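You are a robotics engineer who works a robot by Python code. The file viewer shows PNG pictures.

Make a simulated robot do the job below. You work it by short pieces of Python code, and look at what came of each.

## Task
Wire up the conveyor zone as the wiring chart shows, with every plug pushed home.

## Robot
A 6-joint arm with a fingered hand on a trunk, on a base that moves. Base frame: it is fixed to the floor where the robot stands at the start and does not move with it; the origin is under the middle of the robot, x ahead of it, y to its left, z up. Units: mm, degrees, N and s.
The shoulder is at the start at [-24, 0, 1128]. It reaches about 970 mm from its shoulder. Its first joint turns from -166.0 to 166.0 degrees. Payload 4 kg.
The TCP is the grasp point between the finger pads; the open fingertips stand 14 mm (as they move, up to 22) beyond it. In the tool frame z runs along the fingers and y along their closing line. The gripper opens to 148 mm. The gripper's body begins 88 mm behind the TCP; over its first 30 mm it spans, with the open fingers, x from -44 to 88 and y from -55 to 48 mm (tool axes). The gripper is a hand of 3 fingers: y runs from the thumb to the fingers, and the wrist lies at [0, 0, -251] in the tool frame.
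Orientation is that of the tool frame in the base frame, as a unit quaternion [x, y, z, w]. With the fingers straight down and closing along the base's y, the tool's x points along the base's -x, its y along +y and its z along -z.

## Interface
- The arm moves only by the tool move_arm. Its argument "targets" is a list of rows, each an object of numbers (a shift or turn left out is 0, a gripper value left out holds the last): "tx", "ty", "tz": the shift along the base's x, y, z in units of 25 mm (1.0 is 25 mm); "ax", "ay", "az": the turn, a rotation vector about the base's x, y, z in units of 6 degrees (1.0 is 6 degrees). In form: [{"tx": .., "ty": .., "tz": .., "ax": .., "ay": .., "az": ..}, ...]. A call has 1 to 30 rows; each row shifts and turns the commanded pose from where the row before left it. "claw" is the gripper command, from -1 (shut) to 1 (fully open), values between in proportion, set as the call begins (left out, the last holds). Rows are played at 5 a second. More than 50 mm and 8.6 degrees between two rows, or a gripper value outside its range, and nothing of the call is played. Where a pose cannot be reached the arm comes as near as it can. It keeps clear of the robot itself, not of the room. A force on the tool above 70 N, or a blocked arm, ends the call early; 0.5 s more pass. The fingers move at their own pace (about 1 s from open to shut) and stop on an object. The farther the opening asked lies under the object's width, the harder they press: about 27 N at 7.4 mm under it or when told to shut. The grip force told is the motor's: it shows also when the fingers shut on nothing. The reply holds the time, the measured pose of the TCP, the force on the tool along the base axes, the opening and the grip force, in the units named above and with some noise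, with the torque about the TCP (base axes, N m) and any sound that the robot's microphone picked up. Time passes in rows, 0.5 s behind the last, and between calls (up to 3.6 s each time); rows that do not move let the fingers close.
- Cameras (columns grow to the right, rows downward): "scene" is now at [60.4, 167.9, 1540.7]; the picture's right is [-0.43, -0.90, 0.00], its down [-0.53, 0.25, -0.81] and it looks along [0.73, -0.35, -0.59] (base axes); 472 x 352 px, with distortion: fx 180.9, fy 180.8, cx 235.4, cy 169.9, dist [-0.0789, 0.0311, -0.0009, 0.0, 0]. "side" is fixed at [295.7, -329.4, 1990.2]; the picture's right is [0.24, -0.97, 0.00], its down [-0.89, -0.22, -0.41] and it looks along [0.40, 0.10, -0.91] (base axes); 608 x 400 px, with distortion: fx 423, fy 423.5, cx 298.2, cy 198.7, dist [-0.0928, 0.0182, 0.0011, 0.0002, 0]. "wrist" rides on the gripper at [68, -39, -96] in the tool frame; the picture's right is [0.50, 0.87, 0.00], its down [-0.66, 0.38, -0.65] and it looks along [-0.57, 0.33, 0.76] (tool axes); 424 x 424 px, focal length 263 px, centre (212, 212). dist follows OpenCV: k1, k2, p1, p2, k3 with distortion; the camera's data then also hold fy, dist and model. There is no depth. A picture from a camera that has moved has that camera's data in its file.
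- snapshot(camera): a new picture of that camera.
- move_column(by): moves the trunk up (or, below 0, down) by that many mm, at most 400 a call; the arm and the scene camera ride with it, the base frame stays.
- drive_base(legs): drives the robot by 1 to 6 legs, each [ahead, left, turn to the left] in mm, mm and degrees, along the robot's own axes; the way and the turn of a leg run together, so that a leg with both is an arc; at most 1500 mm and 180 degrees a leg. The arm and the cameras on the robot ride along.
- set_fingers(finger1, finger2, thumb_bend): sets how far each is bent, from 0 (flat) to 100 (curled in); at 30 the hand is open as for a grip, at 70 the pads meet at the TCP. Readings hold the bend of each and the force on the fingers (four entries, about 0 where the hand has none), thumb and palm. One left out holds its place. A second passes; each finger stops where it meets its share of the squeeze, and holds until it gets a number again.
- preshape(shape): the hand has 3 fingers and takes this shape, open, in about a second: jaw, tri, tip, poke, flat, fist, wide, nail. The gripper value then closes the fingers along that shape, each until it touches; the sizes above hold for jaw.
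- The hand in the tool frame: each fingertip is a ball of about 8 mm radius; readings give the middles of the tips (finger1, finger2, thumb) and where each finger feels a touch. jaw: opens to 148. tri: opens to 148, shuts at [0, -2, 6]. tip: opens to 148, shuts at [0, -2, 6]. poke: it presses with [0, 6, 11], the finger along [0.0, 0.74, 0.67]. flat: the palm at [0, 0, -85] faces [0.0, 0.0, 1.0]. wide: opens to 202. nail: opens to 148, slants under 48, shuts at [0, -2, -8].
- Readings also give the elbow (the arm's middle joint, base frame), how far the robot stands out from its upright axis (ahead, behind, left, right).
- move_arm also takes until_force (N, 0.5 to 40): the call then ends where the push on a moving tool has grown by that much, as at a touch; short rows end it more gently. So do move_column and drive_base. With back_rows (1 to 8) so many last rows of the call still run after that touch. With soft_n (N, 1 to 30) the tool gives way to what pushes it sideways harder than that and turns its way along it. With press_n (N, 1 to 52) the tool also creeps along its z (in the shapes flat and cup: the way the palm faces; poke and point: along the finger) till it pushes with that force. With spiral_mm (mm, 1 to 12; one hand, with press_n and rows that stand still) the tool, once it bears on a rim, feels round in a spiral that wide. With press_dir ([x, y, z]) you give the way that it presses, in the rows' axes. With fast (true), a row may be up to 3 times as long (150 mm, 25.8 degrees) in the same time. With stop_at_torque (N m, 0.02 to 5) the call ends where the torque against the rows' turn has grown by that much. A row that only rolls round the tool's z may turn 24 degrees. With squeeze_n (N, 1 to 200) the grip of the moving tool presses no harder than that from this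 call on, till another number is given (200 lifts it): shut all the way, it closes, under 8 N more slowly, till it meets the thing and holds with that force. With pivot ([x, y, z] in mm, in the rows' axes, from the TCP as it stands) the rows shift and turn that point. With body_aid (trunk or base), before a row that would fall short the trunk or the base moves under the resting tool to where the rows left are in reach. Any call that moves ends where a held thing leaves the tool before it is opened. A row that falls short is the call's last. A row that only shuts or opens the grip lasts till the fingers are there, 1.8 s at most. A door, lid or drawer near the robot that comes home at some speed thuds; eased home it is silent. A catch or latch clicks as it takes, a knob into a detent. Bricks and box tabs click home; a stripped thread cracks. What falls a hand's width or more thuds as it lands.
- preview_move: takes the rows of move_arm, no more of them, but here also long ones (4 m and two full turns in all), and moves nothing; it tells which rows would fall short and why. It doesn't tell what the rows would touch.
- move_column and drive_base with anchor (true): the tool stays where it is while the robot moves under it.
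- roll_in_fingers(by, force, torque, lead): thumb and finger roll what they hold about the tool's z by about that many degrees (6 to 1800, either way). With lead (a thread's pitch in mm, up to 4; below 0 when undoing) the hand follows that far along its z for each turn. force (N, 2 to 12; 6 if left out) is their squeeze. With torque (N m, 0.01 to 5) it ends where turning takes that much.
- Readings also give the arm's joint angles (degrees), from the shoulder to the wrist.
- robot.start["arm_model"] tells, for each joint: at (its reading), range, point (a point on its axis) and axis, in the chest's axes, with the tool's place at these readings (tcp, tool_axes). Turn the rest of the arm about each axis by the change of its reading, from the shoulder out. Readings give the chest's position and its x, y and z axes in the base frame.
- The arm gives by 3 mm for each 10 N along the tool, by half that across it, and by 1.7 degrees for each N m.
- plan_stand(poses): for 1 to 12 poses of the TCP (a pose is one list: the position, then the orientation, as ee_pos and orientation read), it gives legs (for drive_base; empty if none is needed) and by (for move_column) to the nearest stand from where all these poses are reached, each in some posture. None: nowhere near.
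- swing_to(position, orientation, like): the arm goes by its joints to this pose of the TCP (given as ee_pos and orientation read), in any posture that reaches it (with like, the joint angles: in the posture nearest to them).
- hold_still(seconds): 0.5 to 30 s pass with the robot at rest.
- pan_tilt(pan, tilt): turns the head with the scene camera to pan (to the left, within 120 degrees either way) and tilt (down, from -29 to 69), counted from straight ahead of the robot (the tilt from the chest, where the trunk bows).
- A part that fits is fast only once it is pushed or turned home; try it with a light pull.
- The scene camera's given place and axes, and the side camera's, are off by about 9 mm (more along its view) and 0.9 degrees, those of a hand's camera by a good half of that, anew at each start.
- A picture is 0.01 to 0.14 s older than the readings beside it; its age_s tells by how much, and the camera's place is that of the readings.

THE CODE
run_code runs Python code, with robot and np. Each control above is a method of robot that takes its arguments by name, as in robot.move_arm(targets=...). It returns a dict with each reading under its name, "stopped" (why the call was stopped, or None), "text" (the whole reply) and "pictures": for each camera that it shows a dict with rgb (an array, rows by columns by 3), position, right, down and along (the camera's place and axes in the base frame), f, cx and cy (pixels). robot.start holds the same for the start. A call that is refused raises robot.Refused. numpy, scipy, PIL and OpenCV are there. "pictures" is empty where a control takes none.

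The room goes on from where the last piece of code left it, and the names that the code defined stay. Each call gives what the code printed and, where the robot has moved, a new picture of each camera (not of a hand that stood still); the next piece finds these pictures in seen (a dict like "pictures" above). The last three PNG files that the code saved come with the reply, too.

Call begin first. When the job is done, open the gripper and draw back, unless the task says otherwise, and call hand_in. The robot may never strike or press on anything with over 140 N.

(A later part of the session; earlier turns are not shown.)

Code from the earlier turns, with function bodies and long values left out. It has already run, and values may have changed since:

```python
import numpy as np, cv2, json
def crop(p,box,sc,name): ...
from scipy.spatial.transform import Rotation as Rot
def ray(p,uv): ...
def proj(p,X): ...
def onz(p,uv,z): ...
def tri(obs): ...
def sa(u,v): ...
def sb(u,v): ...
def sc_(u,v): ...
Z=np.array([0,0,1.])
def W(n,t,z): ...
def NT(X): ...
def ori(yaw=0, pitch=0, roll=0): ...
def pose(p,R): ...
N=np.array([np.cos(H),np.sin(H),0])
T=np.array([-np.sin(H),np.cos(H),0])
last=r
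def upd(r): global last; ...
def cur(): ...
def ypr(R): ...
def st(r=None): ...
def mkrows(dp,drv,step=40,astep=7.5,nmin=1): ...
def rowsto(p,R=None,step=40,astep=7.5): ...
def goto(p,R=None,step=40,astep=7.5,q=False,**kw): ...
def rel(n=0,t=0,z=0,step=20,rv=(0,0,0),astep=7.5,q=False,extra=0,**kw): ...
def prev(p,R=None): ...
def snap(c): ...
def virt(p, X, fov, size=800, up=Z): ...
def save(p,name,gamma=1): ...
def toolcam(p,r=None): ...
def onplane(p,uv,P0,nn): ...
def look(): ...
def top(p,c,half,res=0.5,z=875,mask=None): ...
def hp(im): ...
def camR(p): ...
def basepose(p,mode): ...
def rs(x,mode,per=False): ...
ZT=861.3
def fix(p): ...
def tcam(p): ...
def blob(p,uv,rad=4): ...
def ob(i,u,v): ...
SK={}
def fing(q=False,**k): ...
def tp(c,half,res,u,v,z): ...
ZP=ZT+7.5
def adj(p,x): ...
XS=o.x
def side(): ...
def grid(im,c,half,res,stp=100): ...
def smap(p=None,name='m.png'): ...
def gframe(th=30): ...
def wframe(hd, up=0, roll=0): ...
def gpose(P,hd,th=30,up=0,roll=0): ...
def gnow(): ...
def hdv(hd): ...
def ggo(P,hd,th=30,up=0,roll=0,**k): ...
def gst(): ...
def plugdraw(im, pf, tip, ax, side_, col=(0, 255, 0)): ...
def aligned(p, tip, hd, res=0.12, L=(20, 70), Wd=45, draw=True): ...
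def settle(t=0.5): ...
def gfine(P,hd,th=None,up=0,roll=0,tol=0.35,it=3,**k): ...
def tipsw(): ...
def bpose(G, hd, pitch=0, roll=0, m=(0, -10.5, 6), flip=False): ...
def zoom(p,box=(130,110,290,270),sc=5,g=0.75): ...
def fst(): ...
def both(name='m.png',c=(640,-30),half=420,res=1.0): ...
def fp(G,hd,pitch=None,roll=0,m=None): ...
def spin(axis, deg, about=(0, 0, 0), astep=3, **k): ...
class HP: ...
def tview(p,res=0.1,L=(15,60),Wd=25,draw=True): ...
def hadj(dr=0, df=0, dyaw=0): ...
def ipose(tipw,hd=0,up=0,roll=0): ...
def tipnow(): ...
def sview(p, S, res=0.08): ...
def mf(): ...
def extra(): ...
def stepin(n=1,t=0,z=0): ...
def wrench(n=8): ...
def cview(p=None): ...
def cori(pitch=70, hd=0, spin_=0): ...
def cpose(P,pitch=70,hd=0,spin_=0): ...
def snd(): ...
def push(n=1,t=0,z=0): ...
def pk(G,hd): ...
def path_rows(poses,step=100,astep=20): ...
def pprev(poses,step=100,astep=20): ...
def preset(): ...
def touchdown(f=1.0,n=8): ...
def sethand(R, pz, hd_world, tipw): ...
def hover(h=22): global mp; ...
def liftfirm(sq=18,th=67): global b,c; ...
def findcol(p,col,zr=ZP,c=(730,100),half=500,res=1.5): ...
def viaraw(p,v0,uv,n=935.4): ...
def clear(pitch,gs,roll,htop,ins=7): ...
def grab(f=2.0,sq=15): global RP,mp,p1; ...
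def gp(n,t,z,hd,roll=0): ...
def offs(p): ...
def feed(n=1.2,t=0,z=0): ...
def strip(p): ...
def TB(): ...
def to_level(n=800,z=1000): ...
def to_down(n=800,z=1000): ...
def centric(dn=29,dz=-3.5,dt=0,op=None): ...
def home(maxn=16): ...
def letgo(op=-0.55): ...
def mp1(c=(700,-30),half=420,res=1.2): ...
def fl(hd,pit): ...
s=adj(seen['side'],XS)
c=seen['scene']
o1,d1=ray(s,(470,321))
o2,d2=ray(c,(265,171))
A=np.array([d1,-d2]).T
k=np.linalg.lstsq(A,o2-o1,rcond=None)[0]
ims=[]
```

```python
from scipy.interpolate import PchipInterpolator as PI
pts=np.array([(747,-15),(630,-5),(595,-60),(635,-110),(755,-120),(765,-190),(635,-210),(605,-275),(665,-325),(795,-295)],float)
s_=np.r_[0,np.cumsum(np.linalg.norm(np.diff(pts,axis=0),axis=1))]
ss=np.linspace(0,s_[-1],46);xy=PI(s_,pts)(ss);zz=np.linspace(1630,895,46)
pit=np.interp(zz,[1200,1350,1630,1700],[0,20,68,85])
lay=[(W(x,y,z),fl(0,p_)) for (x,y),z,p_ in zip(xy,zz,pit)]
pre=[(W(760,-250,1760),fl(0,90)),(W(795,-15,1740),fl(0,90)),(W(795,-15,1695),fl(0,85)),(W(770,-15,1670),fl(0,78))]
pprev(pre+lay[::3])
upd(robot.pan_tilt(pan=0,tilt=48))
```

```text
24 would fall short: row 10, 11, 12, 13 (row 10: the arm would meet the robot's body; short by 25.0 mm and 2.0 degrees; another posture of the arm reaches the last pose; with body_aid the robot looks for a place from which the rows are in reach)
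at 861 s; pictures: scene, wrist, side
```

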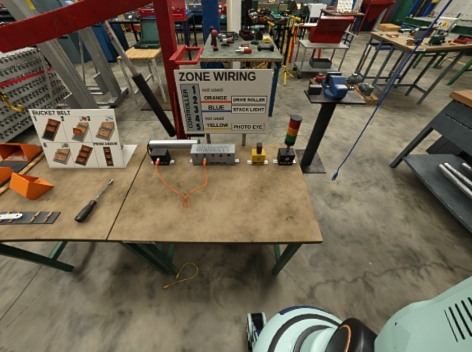

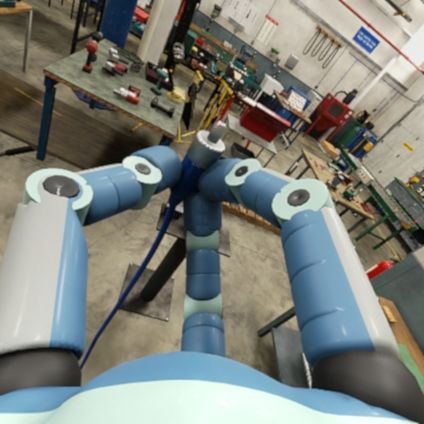

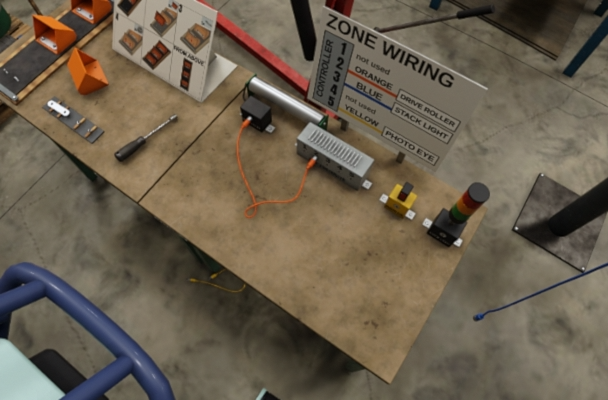

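```python
for tab,yaw in[(([1250,1450,1630,1700],[0,15,60,85]),0),(([1250,1500,1630,1700],[0,20,65,85]),0),(([1250,1450,1630,1700],[0,15,60,85]),25),(([1200,1350,1630,1700],[0,20,68,85]),30)]:
    pit=np.interp(zz,*tab);yw=np.interp(zz,[1200,1450],[0,yaw])
    lay=[(W(x,y,z),fl(a,p_)) for (x,y),z,p_,a in zip(xy,zz,pit,yw)]
    pre=[(W(760,-250,1760),fl(0,90)),(W(795,-15,1740),fl(yaw,90)),(W(795,-15,1695),fl(yaw,85)),(W(770,-15,1670),fl(yaw,75))]
    pprev(pre+lay[::3])
```

```text
24 would fall short: row 10, 11, 12, 13, 14 (row 10: the arm would meet the robot's body; short by 41.0 mm and 6.0 degrees; another posture of the arm reaches the last pose; with body_aid the robot looks for a place from which the rows are in reach)
24 would fall short: row 9, 10, 11, 12, 13, 14 (row 9: the arm would meet the robot's body; short by 10.0 mm and 2.0 degrees; another posture of the arm reaches the last pose; with body_aid the robot looks for a place from which the rows are in reach)
24 every row is in reach
24 every row is in reach
at 861 s; pictures: scene, wrist, side
```

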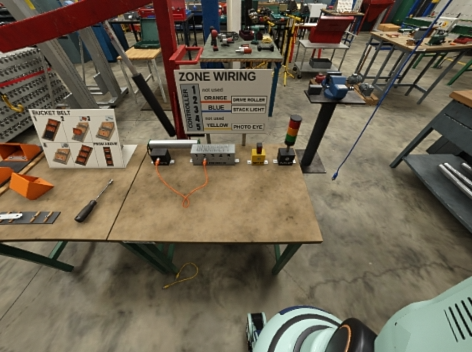

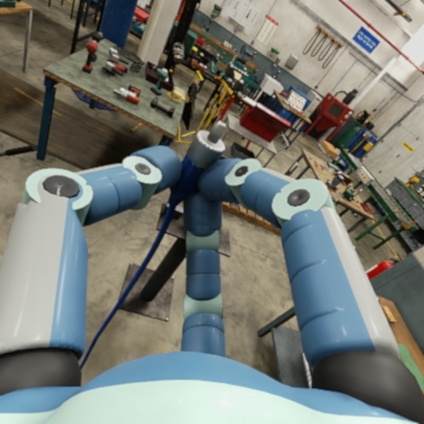

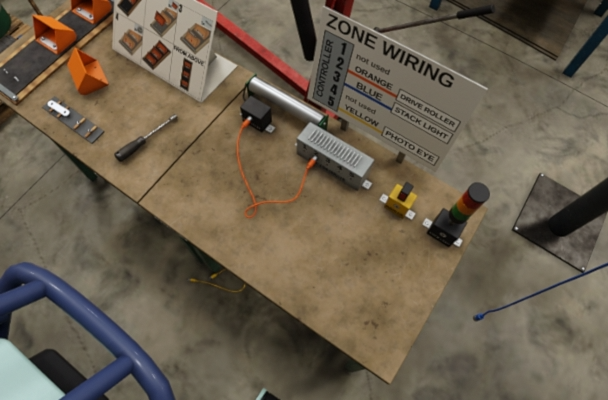

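```python
goto(*pre[0],step=12,astep=3,q=True);goto(W(795,-15,1745),fl(30,90),step=12,astep=3);settle(3);fst()
s=side();c=snap('scene');save(np.hstack([zoom(s,(300,150,460,310),4),zoom(c,(150,80,310,240),4)]),'a.png')
```

```text
t 870.2 ntz [ 793.9  -13.2 1746. ] ypr [-150.4  -90.     0.5] F [ 0.6 -0.3 -1. ] Tq [-24. -20.   0.] w 9.6 gf 11.3 stop None {'touch': [[3.2, -2.1, 5.1], [-4.1, -2.3, 5.7], [0.3, -17.3, 7.5]]}
[72.0, 71.0, 62.0] [[6.8, 1.0, 4.9], [-6.3, 1.5, 3.4], [-0.2, -22.9, 6.2]] [7.2, 7.6, 0.0, 0.1, 8.2, 0.1] [[3.3, -1.6, 5.3], [-4.7, -2.3, 6.1], [0.0, -17.2, 7.1]] meanF [-0.  -0.  -0.6]
at 874 s; pictures: scene, wrist, side, a.png
```

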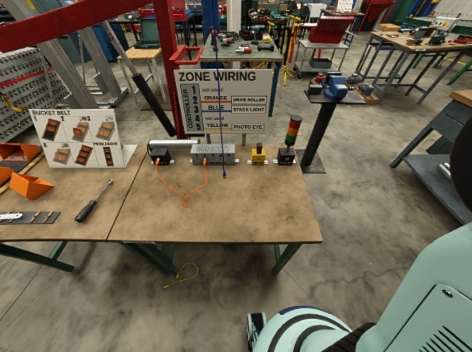

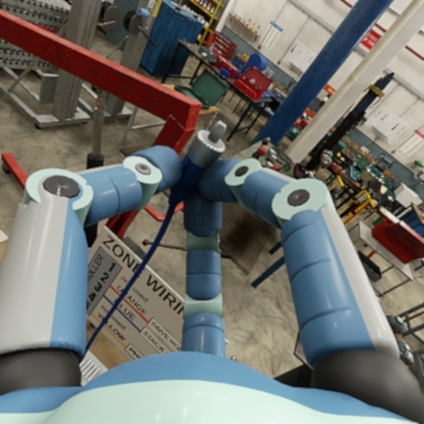

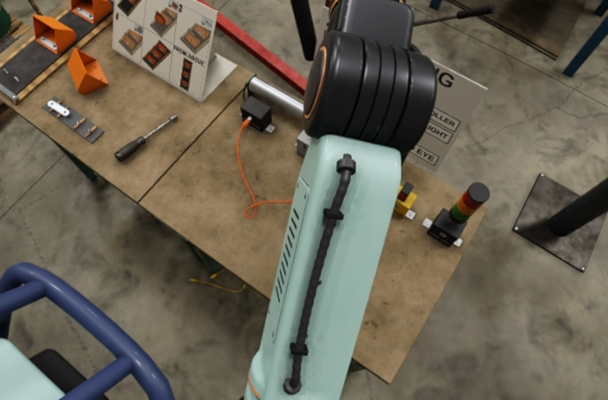

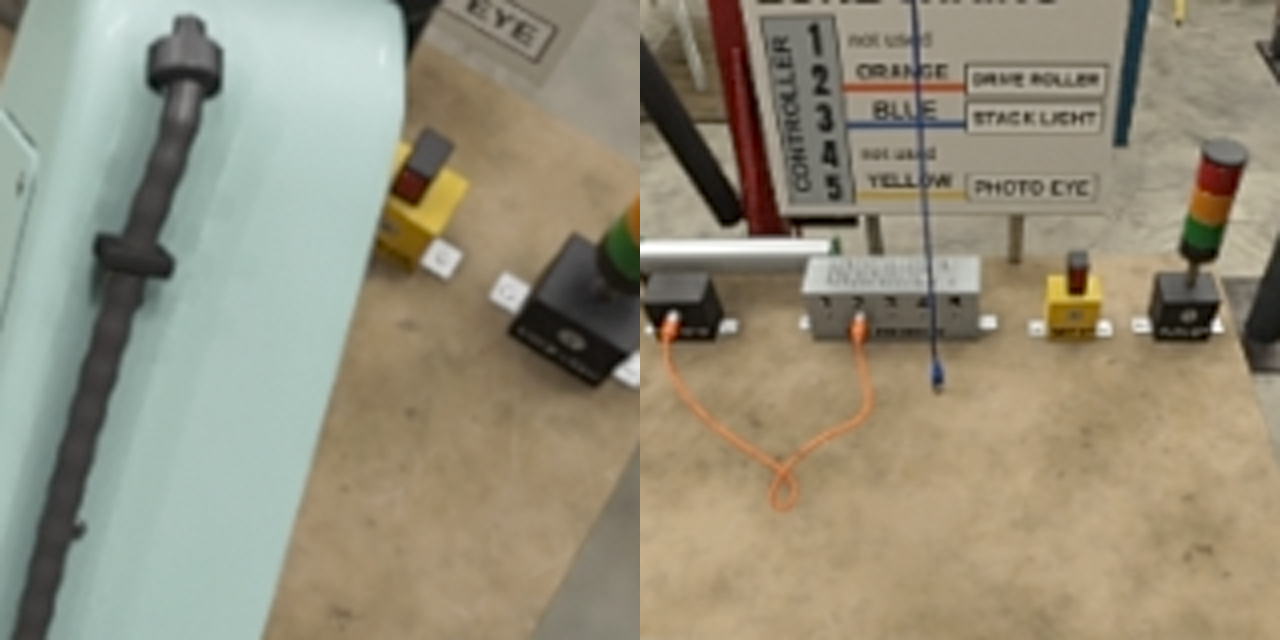

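```python
def mp2(c=(720,-60),half=350,res=1.0):
    a=grid(top(snap('scene'),c,half,res,z=ZP),c,half,res);return a[90:580]
ims=[]
goto(W(795,-15,1700),fl(30,87),step=6,astep=2,q=True);settle()
for w,pt in[((775,-15,1684),82),((750,-15,1664),75),((720,-13,1630),68),((680,-10,1595),62)]:
    goto(W(*w),fl(30,pt),step=7,astep=2,q=True);ims.append(mp2()[:,100:550])
save(np.hstack(ims),'m.png');fst()
```

```text
t 891.1 ntz [ 680.7   -9.1 1595.2] ypr [-150.   -61.8    0.2] F [ 0.3  0.4 -0.1] Tq [-10. -57. -10.] w 9.5 gf 13.7 stop stopped in row 8: the held thing left the tool; the commanded pose is now the measured one {'touch': [[3.9, -1.1, 6.1], [-3.9, -0.8, 6.6], [0.1, -16.6, 6.7]]}
[71.0, 71.0, 63.0] [[6.3, 2.2, 3.1], [-6.0, 1.6, 4.3], [0.3, -20.7, 6.4]] [8.2, 8.4, 0.1, 0.0, 9.9, 0.1] [[3.9, -1.1, 6.1], [-3.9, -0.8, 6.6], [0.1, -16.6, 6.7]] meanF None
at 891 s; pictures: scene, wrist, side, m.png
```

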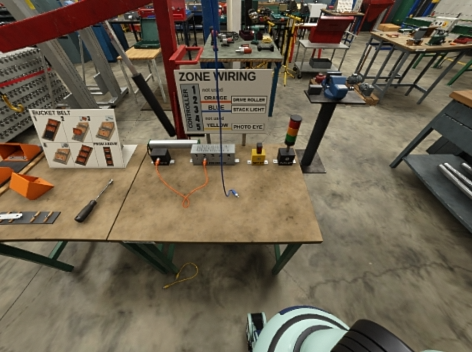

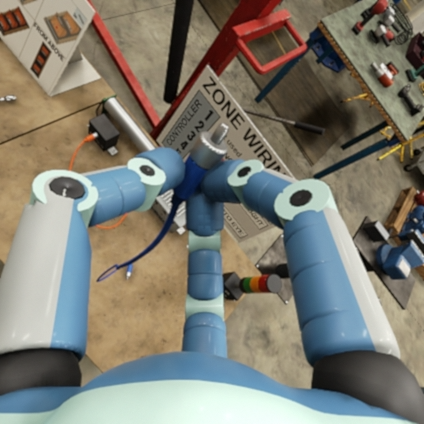

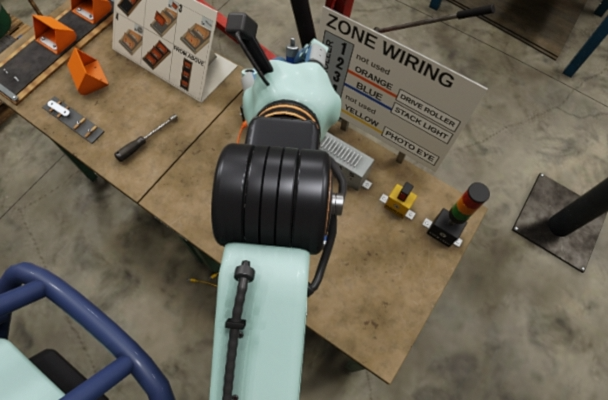

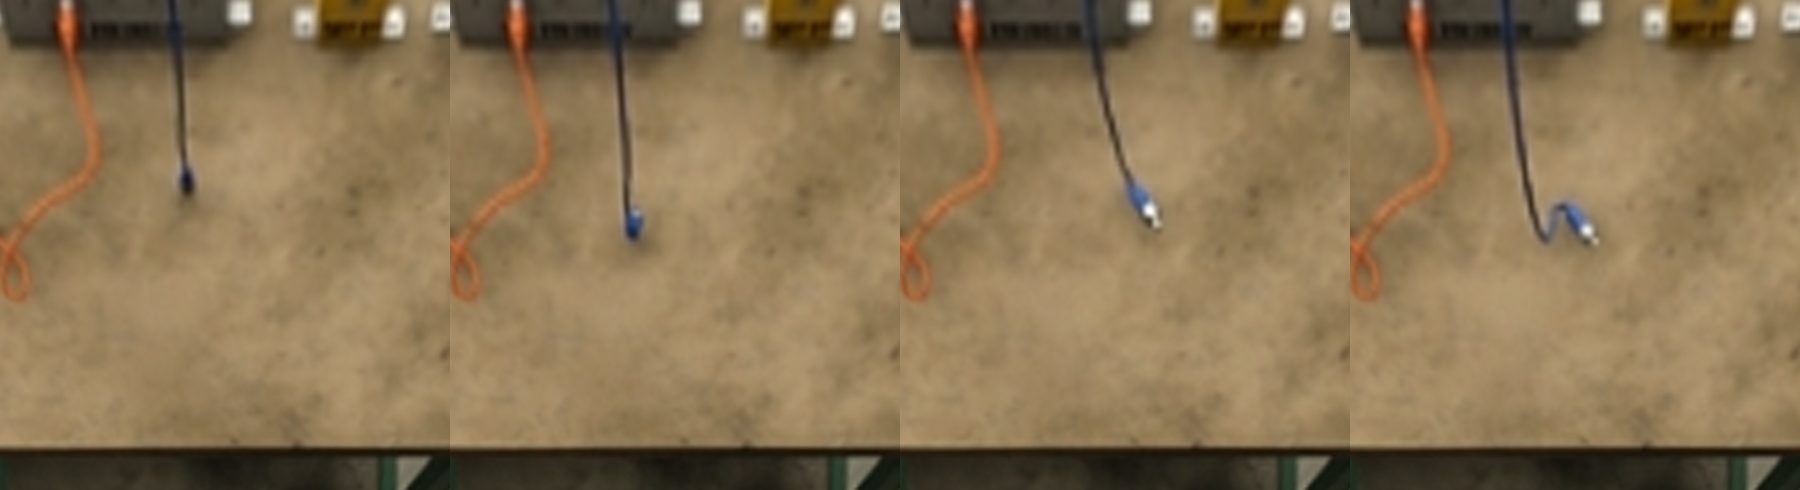

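```python
ims=[]
goto(W(770,-15,1700),fl(30,85),step=10,astep=3,q=True)
goto(W(865,-15,1700),fl(30,87),step=10,astep=2,q=True);settle(1);ims.append(mp2()[:,100:550])
for w,pt in[((835,-15,1660),80),((770,-15,1650),75),((700,-15,1642),70)]:
    goto(W(*w),fl(30,pt),step=8,astep=2,q=True);ims.append(mp2()[:,100:550])
save(np.hstack(ims),'m.png');fst();save(tview(look()),'a.png')
```

```text
[71.0, 71.0, 64.0] [[7.8, 3.9, 4.0], [-6.3, 3.8, 4.5], [0.1, -18.4, 6.4]] [7.4, 7.6, 0.0, 0.0, 10.4, 0.0] [[4.4, -0.5, 6.1], [-4.5, 0.1, 6.7], [0.0, -13.8, 7.6]] meanF None
at 910 s; pictures: scene, wrist, side, m.png, a.png
```

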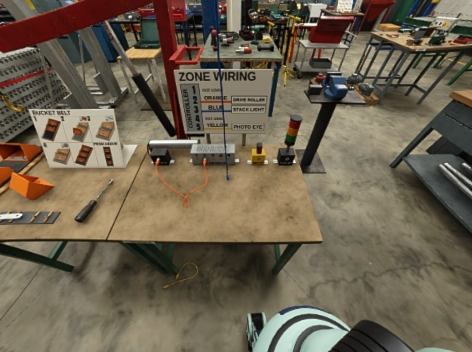

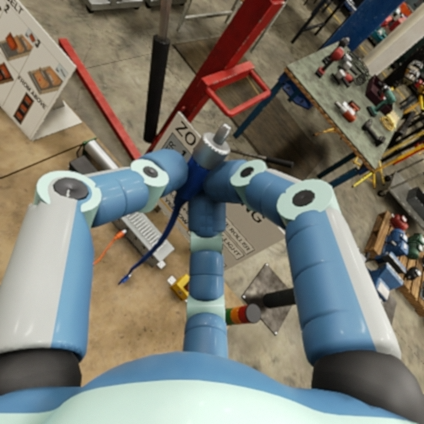

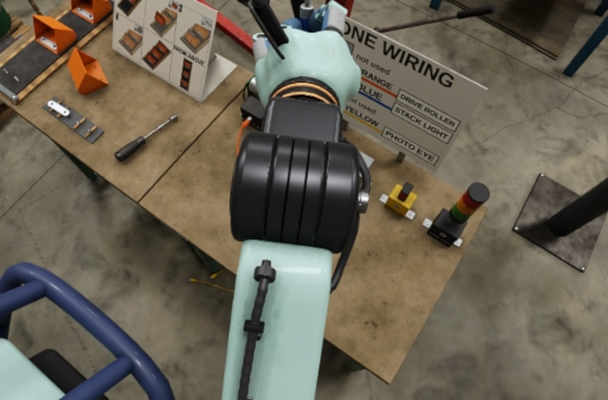

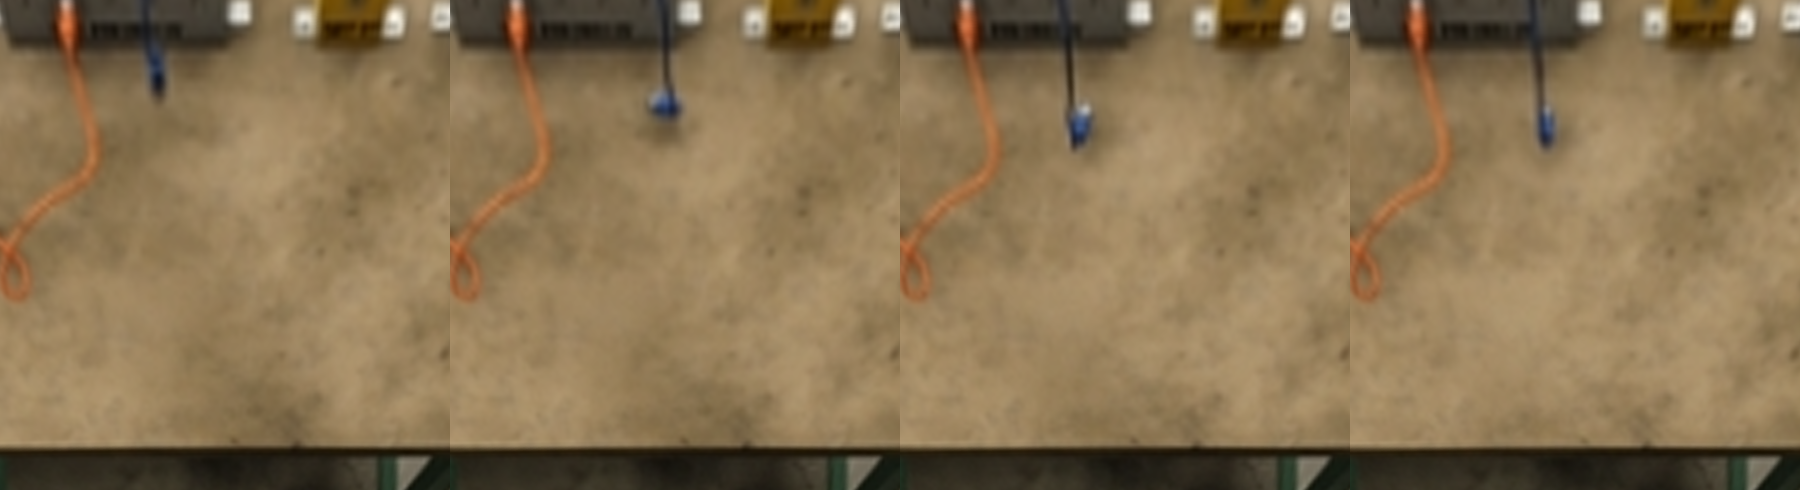

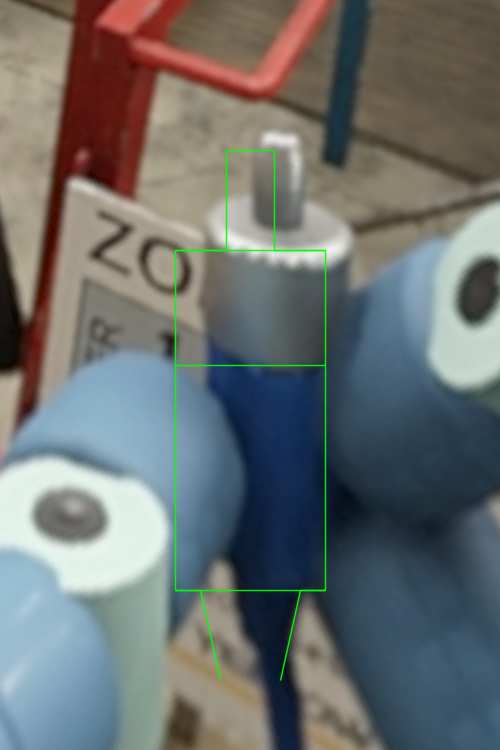

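```python
pts=np.array([(815,-10),(700,-15),(635,-5),(598,-60),(635,-110),(740,-125),(745,-190),(635,-215),(610,-275),(665,-325),(795,-295)],float)
s_=np.r_[0,np.cumsum(np.linalg.norm(np.diff(pts,axis=0),axis=1))]
ss=np.linspace(140,s_[-1],44);xy=PI(s_,pts)(ss);zz=np.interp(ss,[115,220,s_[-1]],[1642,1470,900])
pit=np.interp(zz,[1200,1350,1630,1700],[0,20,68,85]);yw=np.interp(zz,[1200,1450],[0,30])
lay=[(W(x,y,z),fl(a,p_)) for (x,y),z,p_,a in zip(xy,zz,pit,yw)]
pprev(lay[::3])
ims=[]
for a,b in((0,10),(10,22),(22,34)):
    r=upd(robot.move_arm(targets=path_rows(lay[a:b],step=16,astep=4)));fst();ims.append(mp2()[:,100:])
    if r['stopped']:st();break
save(np.hstack(ims),'m.png')
```

```text
15 every row is in reach
[71.0, 71.0, 64.0] [[7.8, 3.9, 4.0], [-6.3, 3.8, 4.5], [0.1, -18.4, 6.4]] [7.3, 7.2, 0.0, 0.0, 10.4, 0.1] [[5.9, 1.0, 6.3], [-4.9, -0.4, 8.3], [0.4, -14.1, 7.0]] meanF None
[71.0, 71.0, 64.0] [[7.8, 3.9, 4.0], [-6.3, 3.8, 4.5], [0.1, -18.4, 6.4]] [7.4, 7.1, 0.1, 0.0, 10.5, 0.1] [[4.8, 0.3, 7.1], [-4.8, 0.3, 8.6], [0.6, -14.5, 7.3]] meanF None
[71.0, 71.0, 64.0] [[7.8, 3.9, 4.0], [-6.3, 3.8, 4.5], [0.1, -18.4, 6.4]] [7.4, 7.2, 0.0, 0.1, 10.5, 0.0] [[5.5, 0.1, 7.1], [-4.3, 0.4, 8.1], [0.3, -14.1, 6.8]] meanF None
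at 926 s; pictures: scene, wrist, side, m.png
```

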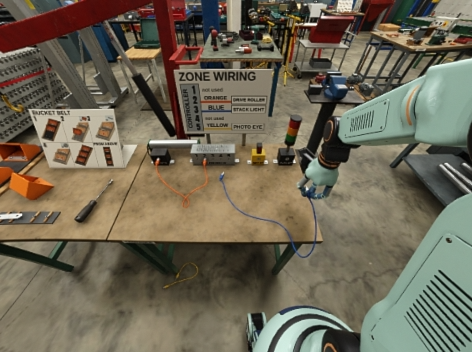

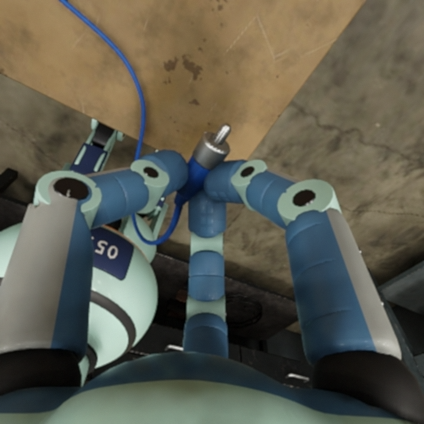

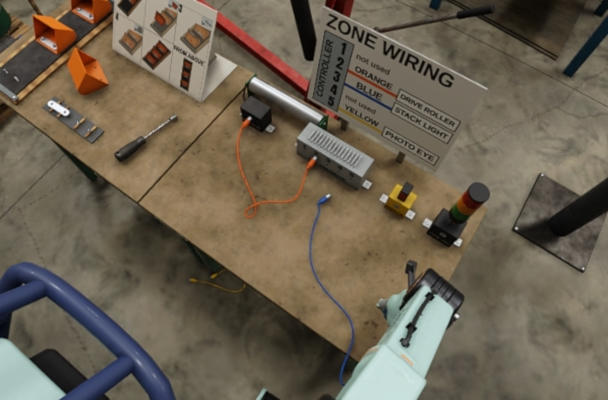

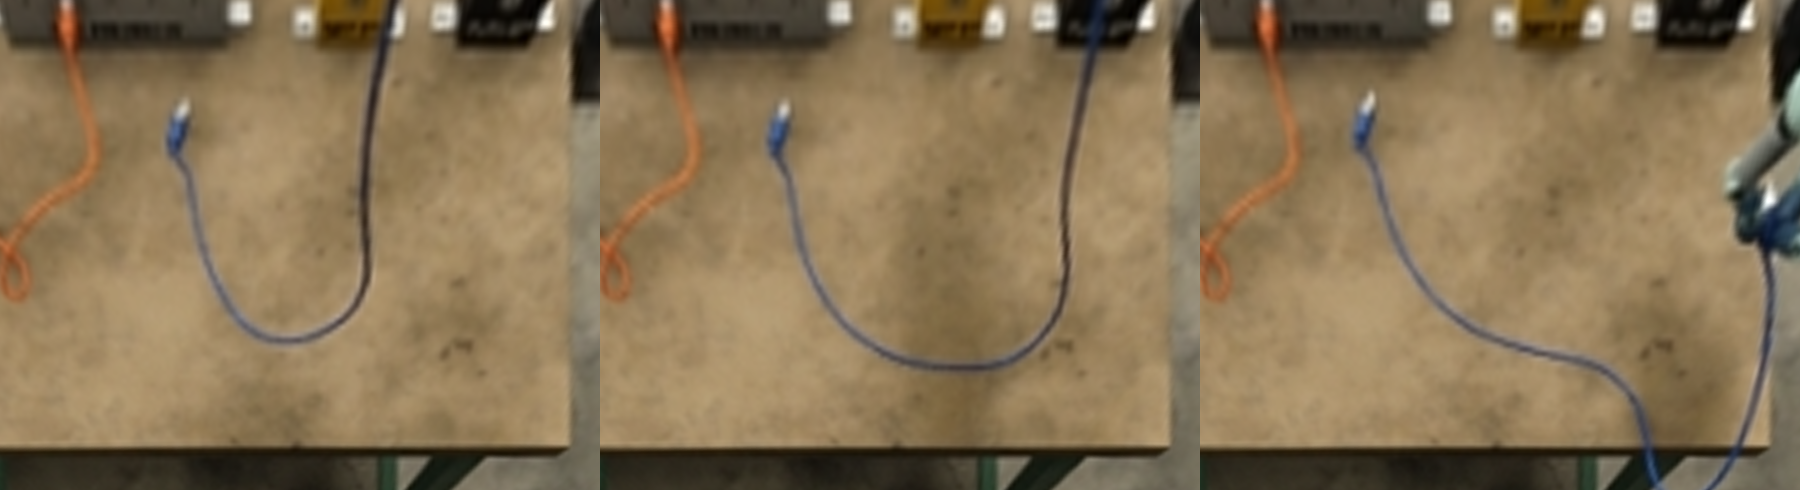

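```python
ims=[]
for w in[(720,-300,1080),(825,-320,1080),(830,-325,980),(832,-325,905)]:
    goto(W(*w),fl(0,0),step=14,astep=3,q=True);fst();ims.append(mp2(c=(690,-100))[:,100:])
save(np.vstack([np.hstack(ims[:2]),np.hstack(ims[2:])]),'m.png')
```

```text
[71.0, 71.0, 64.0] [[7.8, 3.9, 4.0], [-6.3, 3.8, 4.5], [0.1, -18.4, 6.4]] [7.3, 7.2, 0.0, 0.0, 10.5, 0.0] [[6.7, 0.1, 6.9], [-4.9, -0.4, 7.6], [-0.5, -13.5, 7.1]] meanF None
[71.0, 71.0, 64.0] [[7.8, 3.9, 4.0], [-6.3, 3.8, 4.5], [0.1, -18.4, 6.4]] [7.3, 7.2, 0.0, 0.0, 10.5, 0.0] [[6.1, 0.0, 8.1], [-5.0, 0.2, 8.8], [0.0, -14.4, 6.4]] meanF None
[71.0, 71.0, 64.0] [[7.8, 3.9, 4.0], [-6.3, 3.8, 4.5], [0.1, -18.4, 6.4]] [7.3, 7.2, 0.0, 0.1, 10.5, 0.0] [[5.3, -0.3, 7.6], [-3.9, -0.4, 9.0], [-0.4, -14.6, 7.4]] meanF None
[71.0, 71.0, 64.0] [[7.8, 3.9, 4.0], [-6.3, 3.8, 4.5], [0.1, -18.4, 6.4]] [7.2, 7.2, 0.0, 0.1, 10.5, 0.1] [[6.7, 0.0, 8.9], [-4.9, 0.2, 8.9], [-0.1, -14.0, 7.1]] meanF None
at 935 s; pictures: scene, wrist, side, m.png
```

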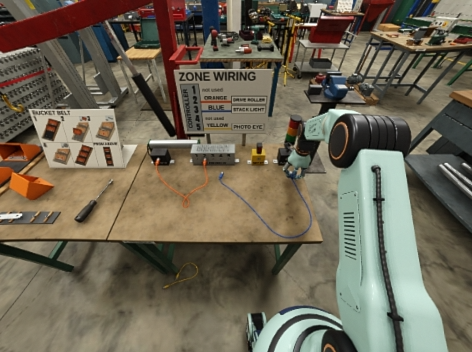

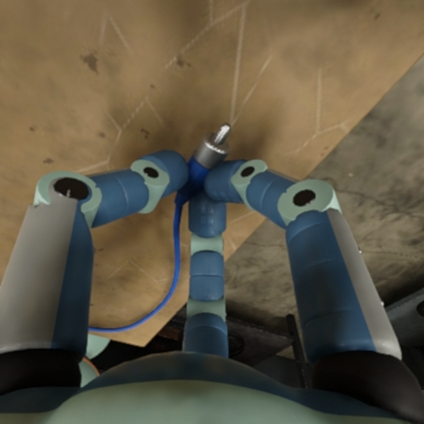

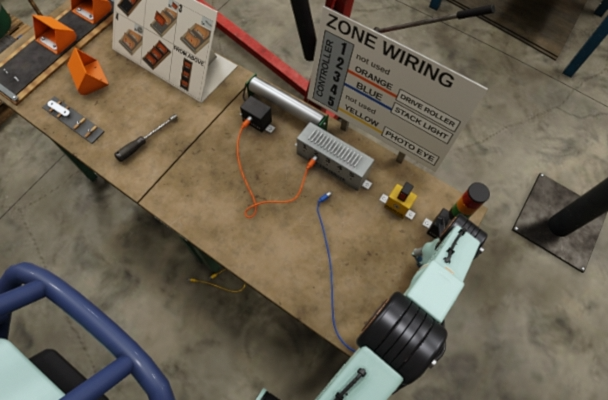

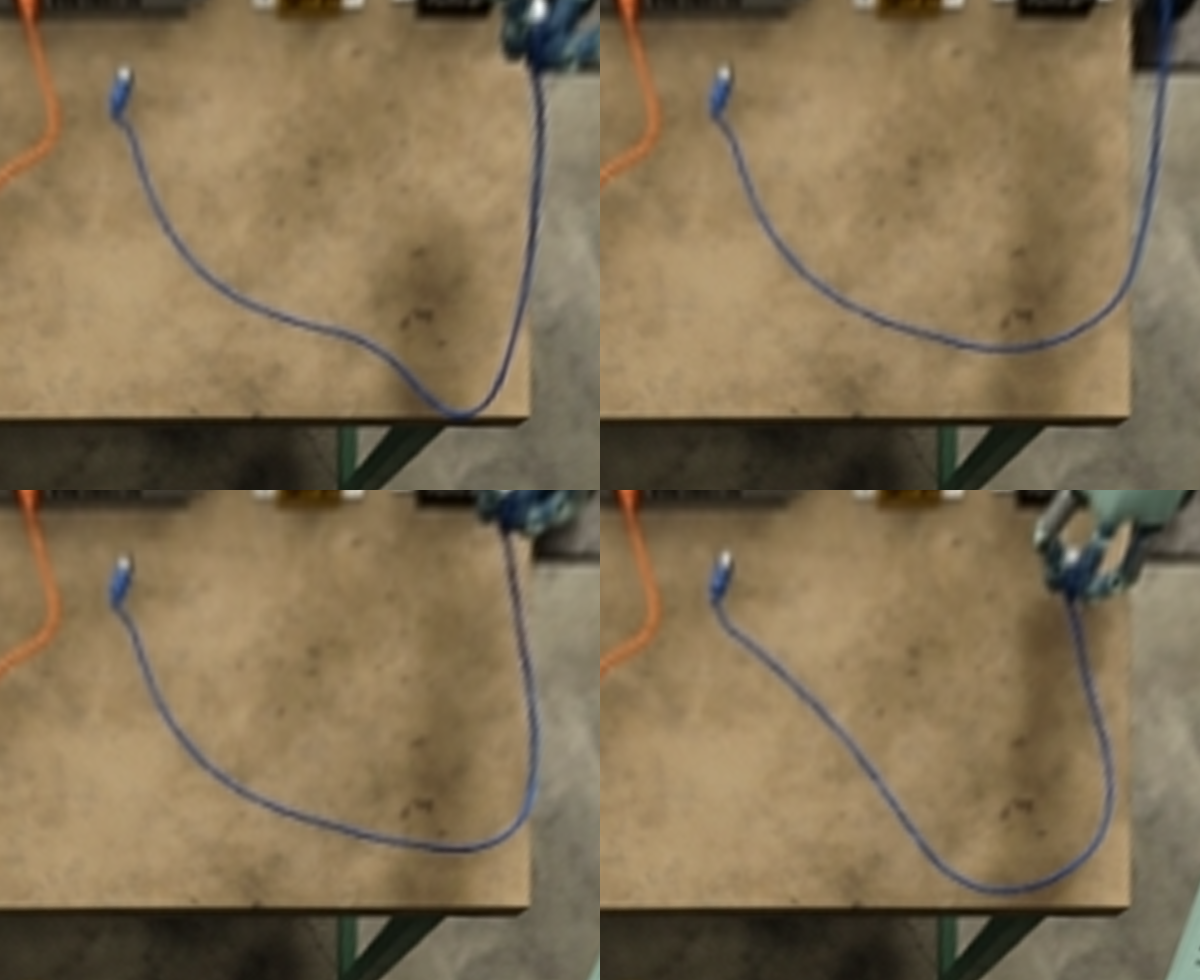

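```python
goto(W(835,-305,884),fl(0,0),step=6,q=True)
rel(z=-14,step=1,until_force=2.5);settle();fst()
fing(thumb_bend=62);fing(finger1=69,finger2=69,thumb_bend=59)
rel(z=25,step=5,q=True);settle()
tip=W(866,-295,ZP);hd=0
p=fix(look());im,mp=aligned(p,tip,hd);save(im,'a.png');save(mp2(c=(690,-100))[:,100:],'m.png')
```

```text
t 940.0 ntz [ 833.7 -306.   877.9] ypr [-179.7    0.    -0.1] F [-0.9 -0.4  1.2] Tq [-11.  28. -10.] w 8.8 gf 12.9 stop stopped in row 9: the force on the tool changed by as much as was asked; the commanded pose now lies on the row's line, as far along as the tool got {'touch': [[5.6, 0.0, 8.3], [-5.8, 0.1, 8.7], [0.3, -12.9, 7.2]]}
[71.0, 71.0, 64.0] [[7.8, 3.9, 4.0], [-6.3, 3.8, 4.5], [0.1, -18.4, 6.4]] [6.9, 7.5, 0.0, 0.1, 10.9, 0.1] [[6.3, 0.2, 7.8], [-4.5, 0.1, 7.4], [-0.1, -13.9, 7.1]] meanF [-0.1  0.2  0.9]
{'thumb_bend': 62} [72.0, 72.0, 62.0] [[7.0, -0.3, 2.9], [-6.7, -0.1, 3.4], [-0.2, -23.4, 6.0]] d 24.4 [4.1, 4.4, 0.0, 0.0, 5.4, 0.1] 7.3
{'finger1': 69, 'finger2': 69, 'thumb_bend': 59} [69.0, 69.0, 58.0] [[9.2, 4.4, 6.2], [-8.9, 5.2, 6.1], [-0.2, -30.0, 5.6]] d 35.7 [0.0, 0.0, 0.1, 0.0, 0.1, 0.0] 0.1
at 947 s; pictures: scene, wrist, side, a.png, m.png
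```

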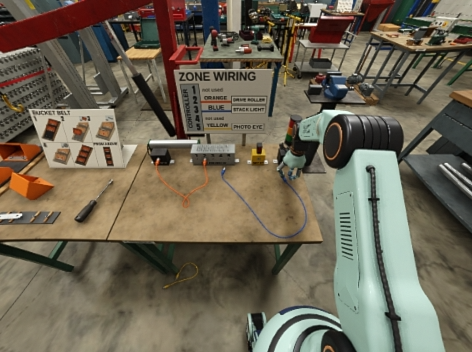

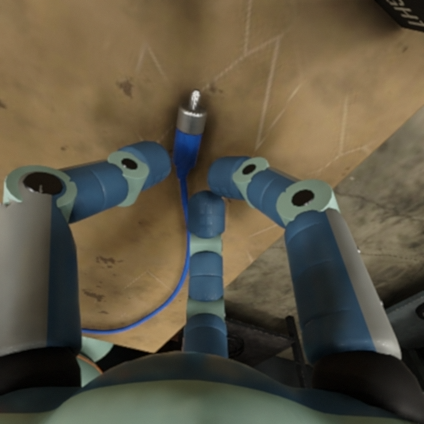

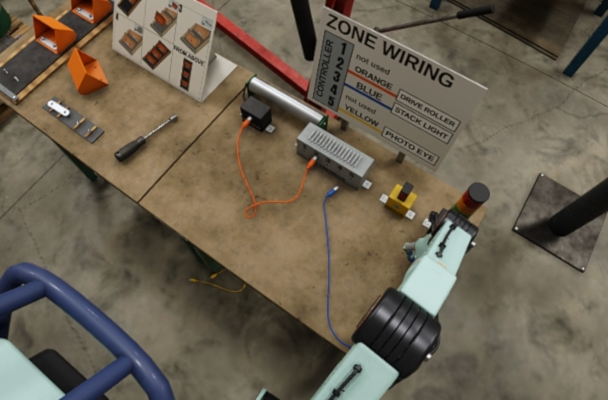

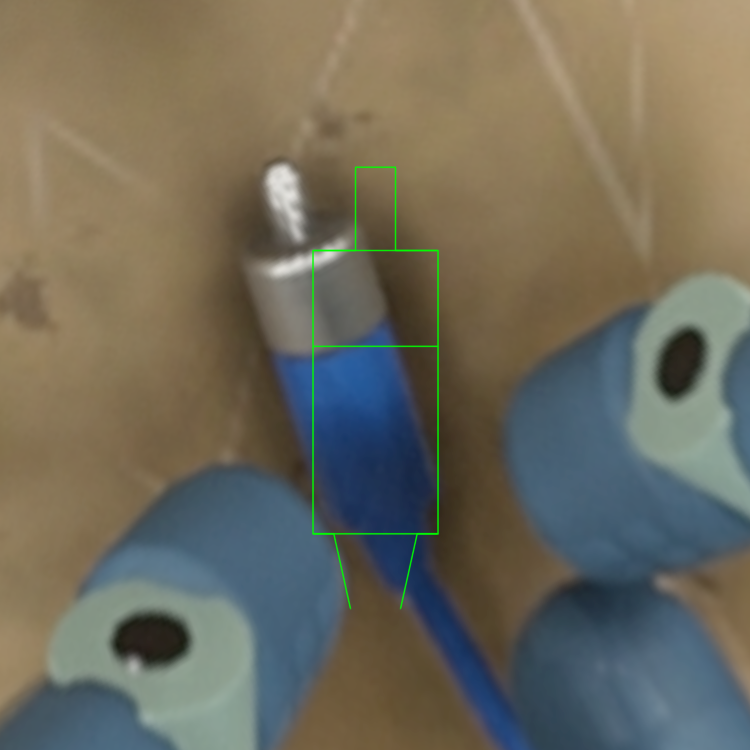

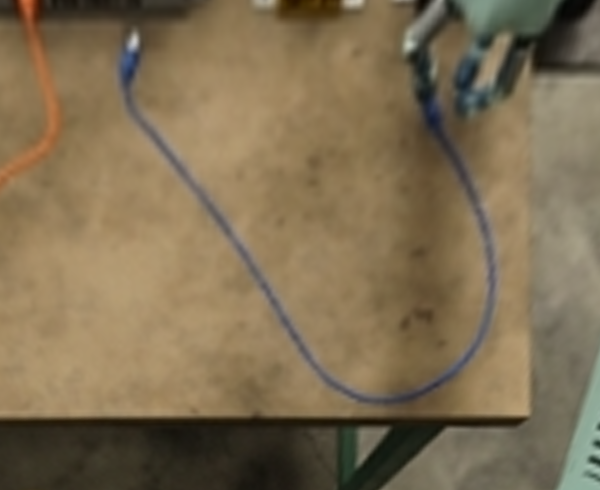

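```python
tip=mp(279,160);hd=17;print(NT(tip))
rel(n=-15,z=30,step=12,q=True)
upd(robot.preshape(shape='jaw'));upd(robot.move_arm(targets=[dict(tx=0.)]*3,claw=-0.5));preset()
PIT=21;ROLL=4;GS=31
goto(*pk(tip-hdv(hd)*GS+Z*50,hd),step=15,astep=4,q=True);settle();pa=fix(look())
hover(20);pb=fix(look())
S=np.array(SK['stack']);print(NT(S))
ims=[]
for p in(pa,pb):
    v=virt(p,S,30,500);uv=proj(v,S+9*(np.cos(np.linspace(0,6.3,30))[:,None]*T+np.sin(np.linspace(0,6.3,30))[:,None]*Z));im=v['rgb'].copy();im=(255*(im/255.)**.6).astype(np.uint8)
    cv2.polylines(im,[np.int32(uv)],True,(255,0,255),1);ims.append(im)
save(np.hstack(ims),'b.png')
```

```text
[ 866.8 -283.5  868.8]
{'finger1': 71, 'finger2': 71, 'thumb_bend': 60} [70.0, 70.0, 60.0] [[6.8, 2.5, 4.3], [-7.0, 2.8, 6.1], [0.0, -27.2, 6.3]] d 30.5 [0.0, 0.1, 0.0, 0.0, 0.0, 0.0] 0.0
[[ 846.5 -303.7  891.1]
 [ 834.8 -307.1  884.5]
 [ 832.4 -276.7  889. ]] [9.7, 43.9, 0.0, 93.2, 34.2, 24.6, 34.6] None
[ 935.3 -314.5  910.5]
at 961 s; pictures: scene, wrist, side, a.png, b.png
```

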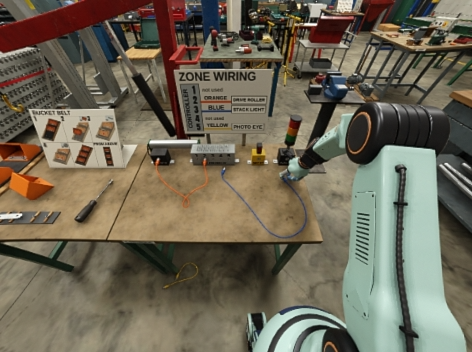

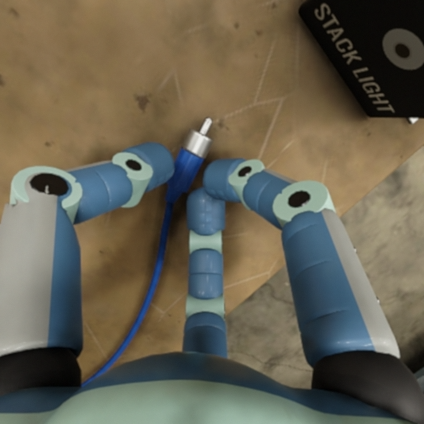

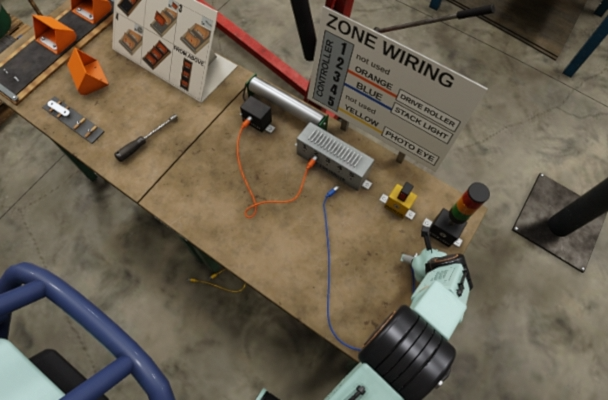

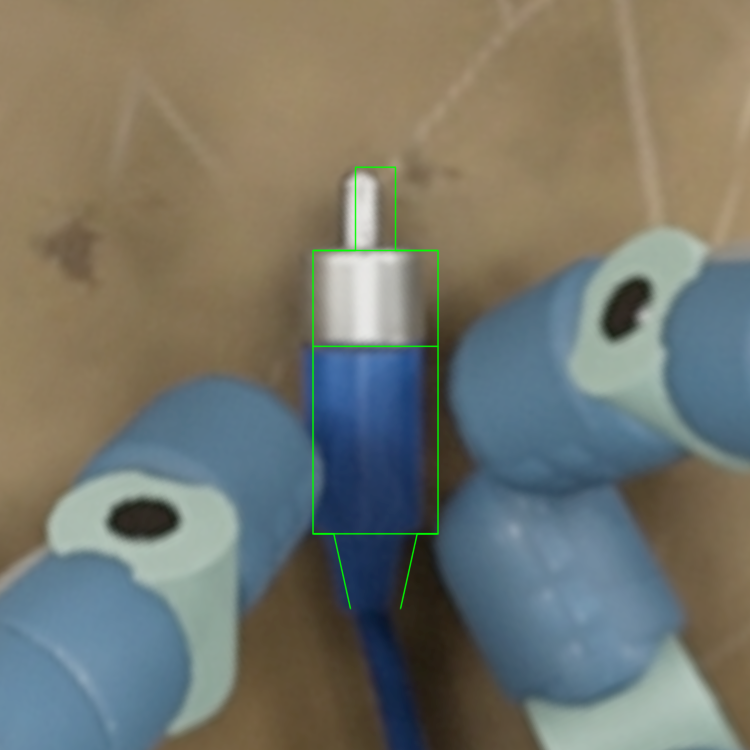

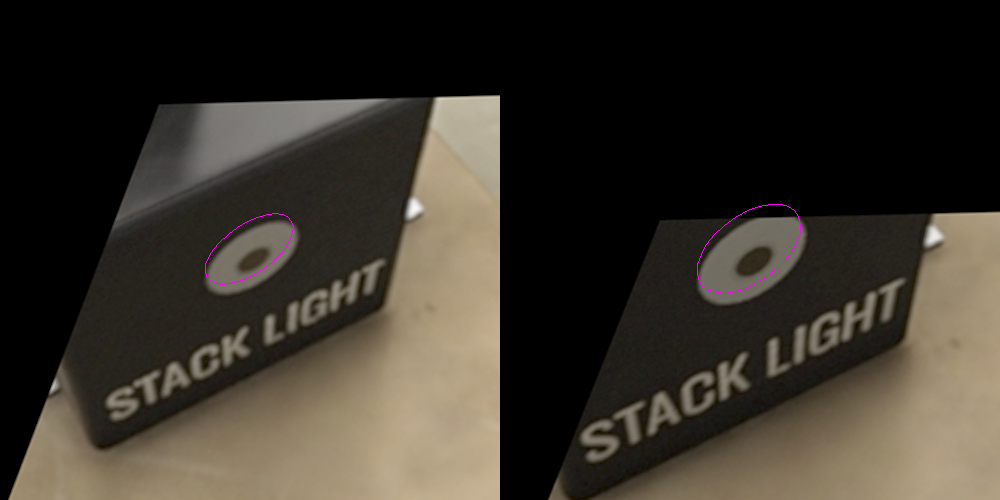

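```python
tip=mp(361,168);hd=18;print(NT(tip))
obs=[pa,pb]
goto(*pk(tip-hdv(hd)*GS+Z*60,hd),step=15,q=True)
for P_,R_ in[(W(850,-330,925),fl(0,50)),(W(860,-365,960),fl(20,25))]:
    goto(P_,R_,step=15,astep=4,q=True);settle();obs.append(fix(look()));print(last['stopped'],NT(obs[-1]['position']))
ims=[];vs=[]
for p in obs:
    v=virt(p,S,16,400);vs.append(v);im=(255*(v['rgb']/255.)**.6).astype(np.uint8)
    ims.append(im)
save(np.hstack(ims),'b.png')
ob=[]
for v in vs:
    g=cv2.GaussianBlur(cv2.cvtColor(v['rgb'],7).astype(np.float32),(0,0),2)
    th=(np.percentile(g[g>3],95)+np.percentile(g[g>3],40))/2
    n_,lab,stt,cen=cv2.connectedComponentsWithStats((g>th).astype(np.uint8))
    k=1+np.argmin(np.linalg.norm(cen[1:]-200,axis=1));cs,_=cv2.findContours((lab==k).astype(np.uint8),cv2.RETR_CCOMP,cv2.CHAIN_APPROX_NONE)
    es=[cv2.fitEllipse(c) for c in sorted(cs,key=len)[::-1][:2] if len(c)>8];print([(np.round(e[0],1),np.round(e[1],1)) for e in es],NT(onz(v,es[-1][0],910.6)));ob.append((v,es[-1][0]))
X,e=tri(ob);print(NT(X),e)
```

```text
[ 866.2 -281.9  868.8]
None [ 816.1 -296.1 1046.3]
None [ 865.6 -325.3 1085.9]
[(array([202.6, 210.9]), array([ 74. , 155.5])), (array([204.7, 214.7]), array([26.6, 57. ]))] [ 933.2 -313.9  910.6]
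[(array([201.7, 213.7]), array([101.2, 182.8])), (array([205.6, 216.9]), array([35.8, 65.5]))] [ 933.1 -313.9  910.6]
[(array([204.6, 207.7]), array([ 94.1, 144.3])), (array([205.4, 211.8]), array([33. , 51.3]))] [ 933.1 -314.9  910.6]
[(array([209.4, 197.4]), array([ 48.6, 133.3])), (array([208.7, 200.8]), array([20.5, 54.1]))] [ 935.3 -315.7  910.6]
[ 936.4 -315.5  906.3] [0.7 0.3 0.3 0.6]
at 968 s; pictures: scene, wrist, side, b.png
```

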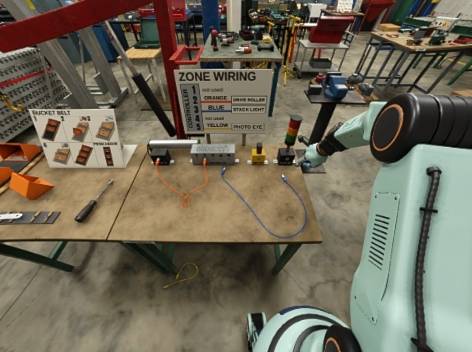

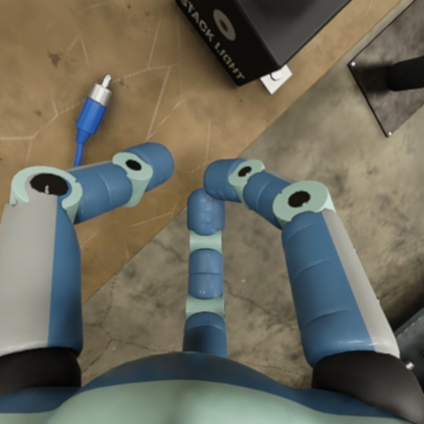

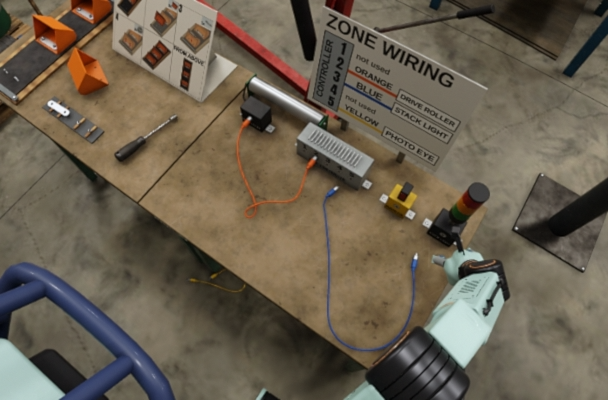

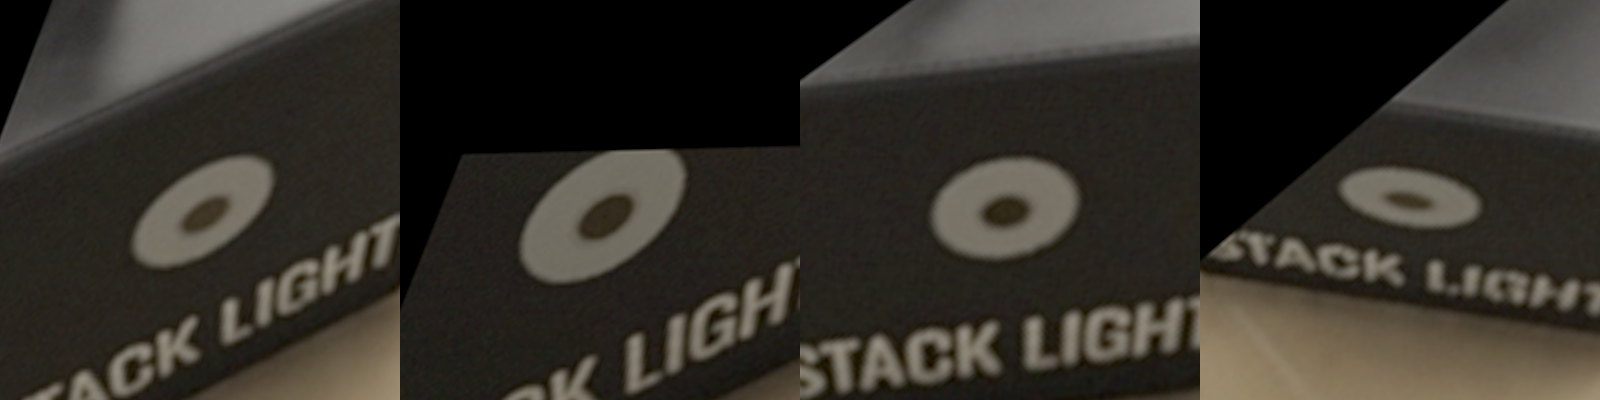

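```python
goto(W(830,-335,960),fl(10,40),step=15,astep=4,q=True)
goto(W(845,-345,915),fl(0,72),step=15,astep=4,q=True,until_force=5);settle();obs.append(fix(look()));print(last['stopped'],NT(obs[-1]['position']))
def face(p,n0,tc=-315,res=0.15):
    u,v=np.meshgrid(np.arange(-45,45,res),np.arange(-30,60,res))
    P=n0*N+(tc-u)[...,None]*T+(910.6-v)[...,None]*Z
    m=proj(p,P.reshape(-1,3)).reshape(*u.shape,2).astype(np.float32)
    im=cv2.remap(p['rgb'],m[...,0],m[...,1],cv2.INTER_CUBIC);im=(255*(im/255.)**.5).astype(np.uint8)
    for z in(910.6,ZT):cv2.line(im,(0,int((910.6-z+30)/res)),(600,int((910.6-z+30)/res)),(255,0,255),1)
    cv2.line(im,(300,0),(300,600),(255,0,255),1)
    return im
save(np.hstack([face(obs[i],935.4) for i in(0,2,4)]),'b.png')
```

```text
None [ 772.5 -311.8 1023.5]
at 973 s; pictures: scene, wrist, side, b.png
```

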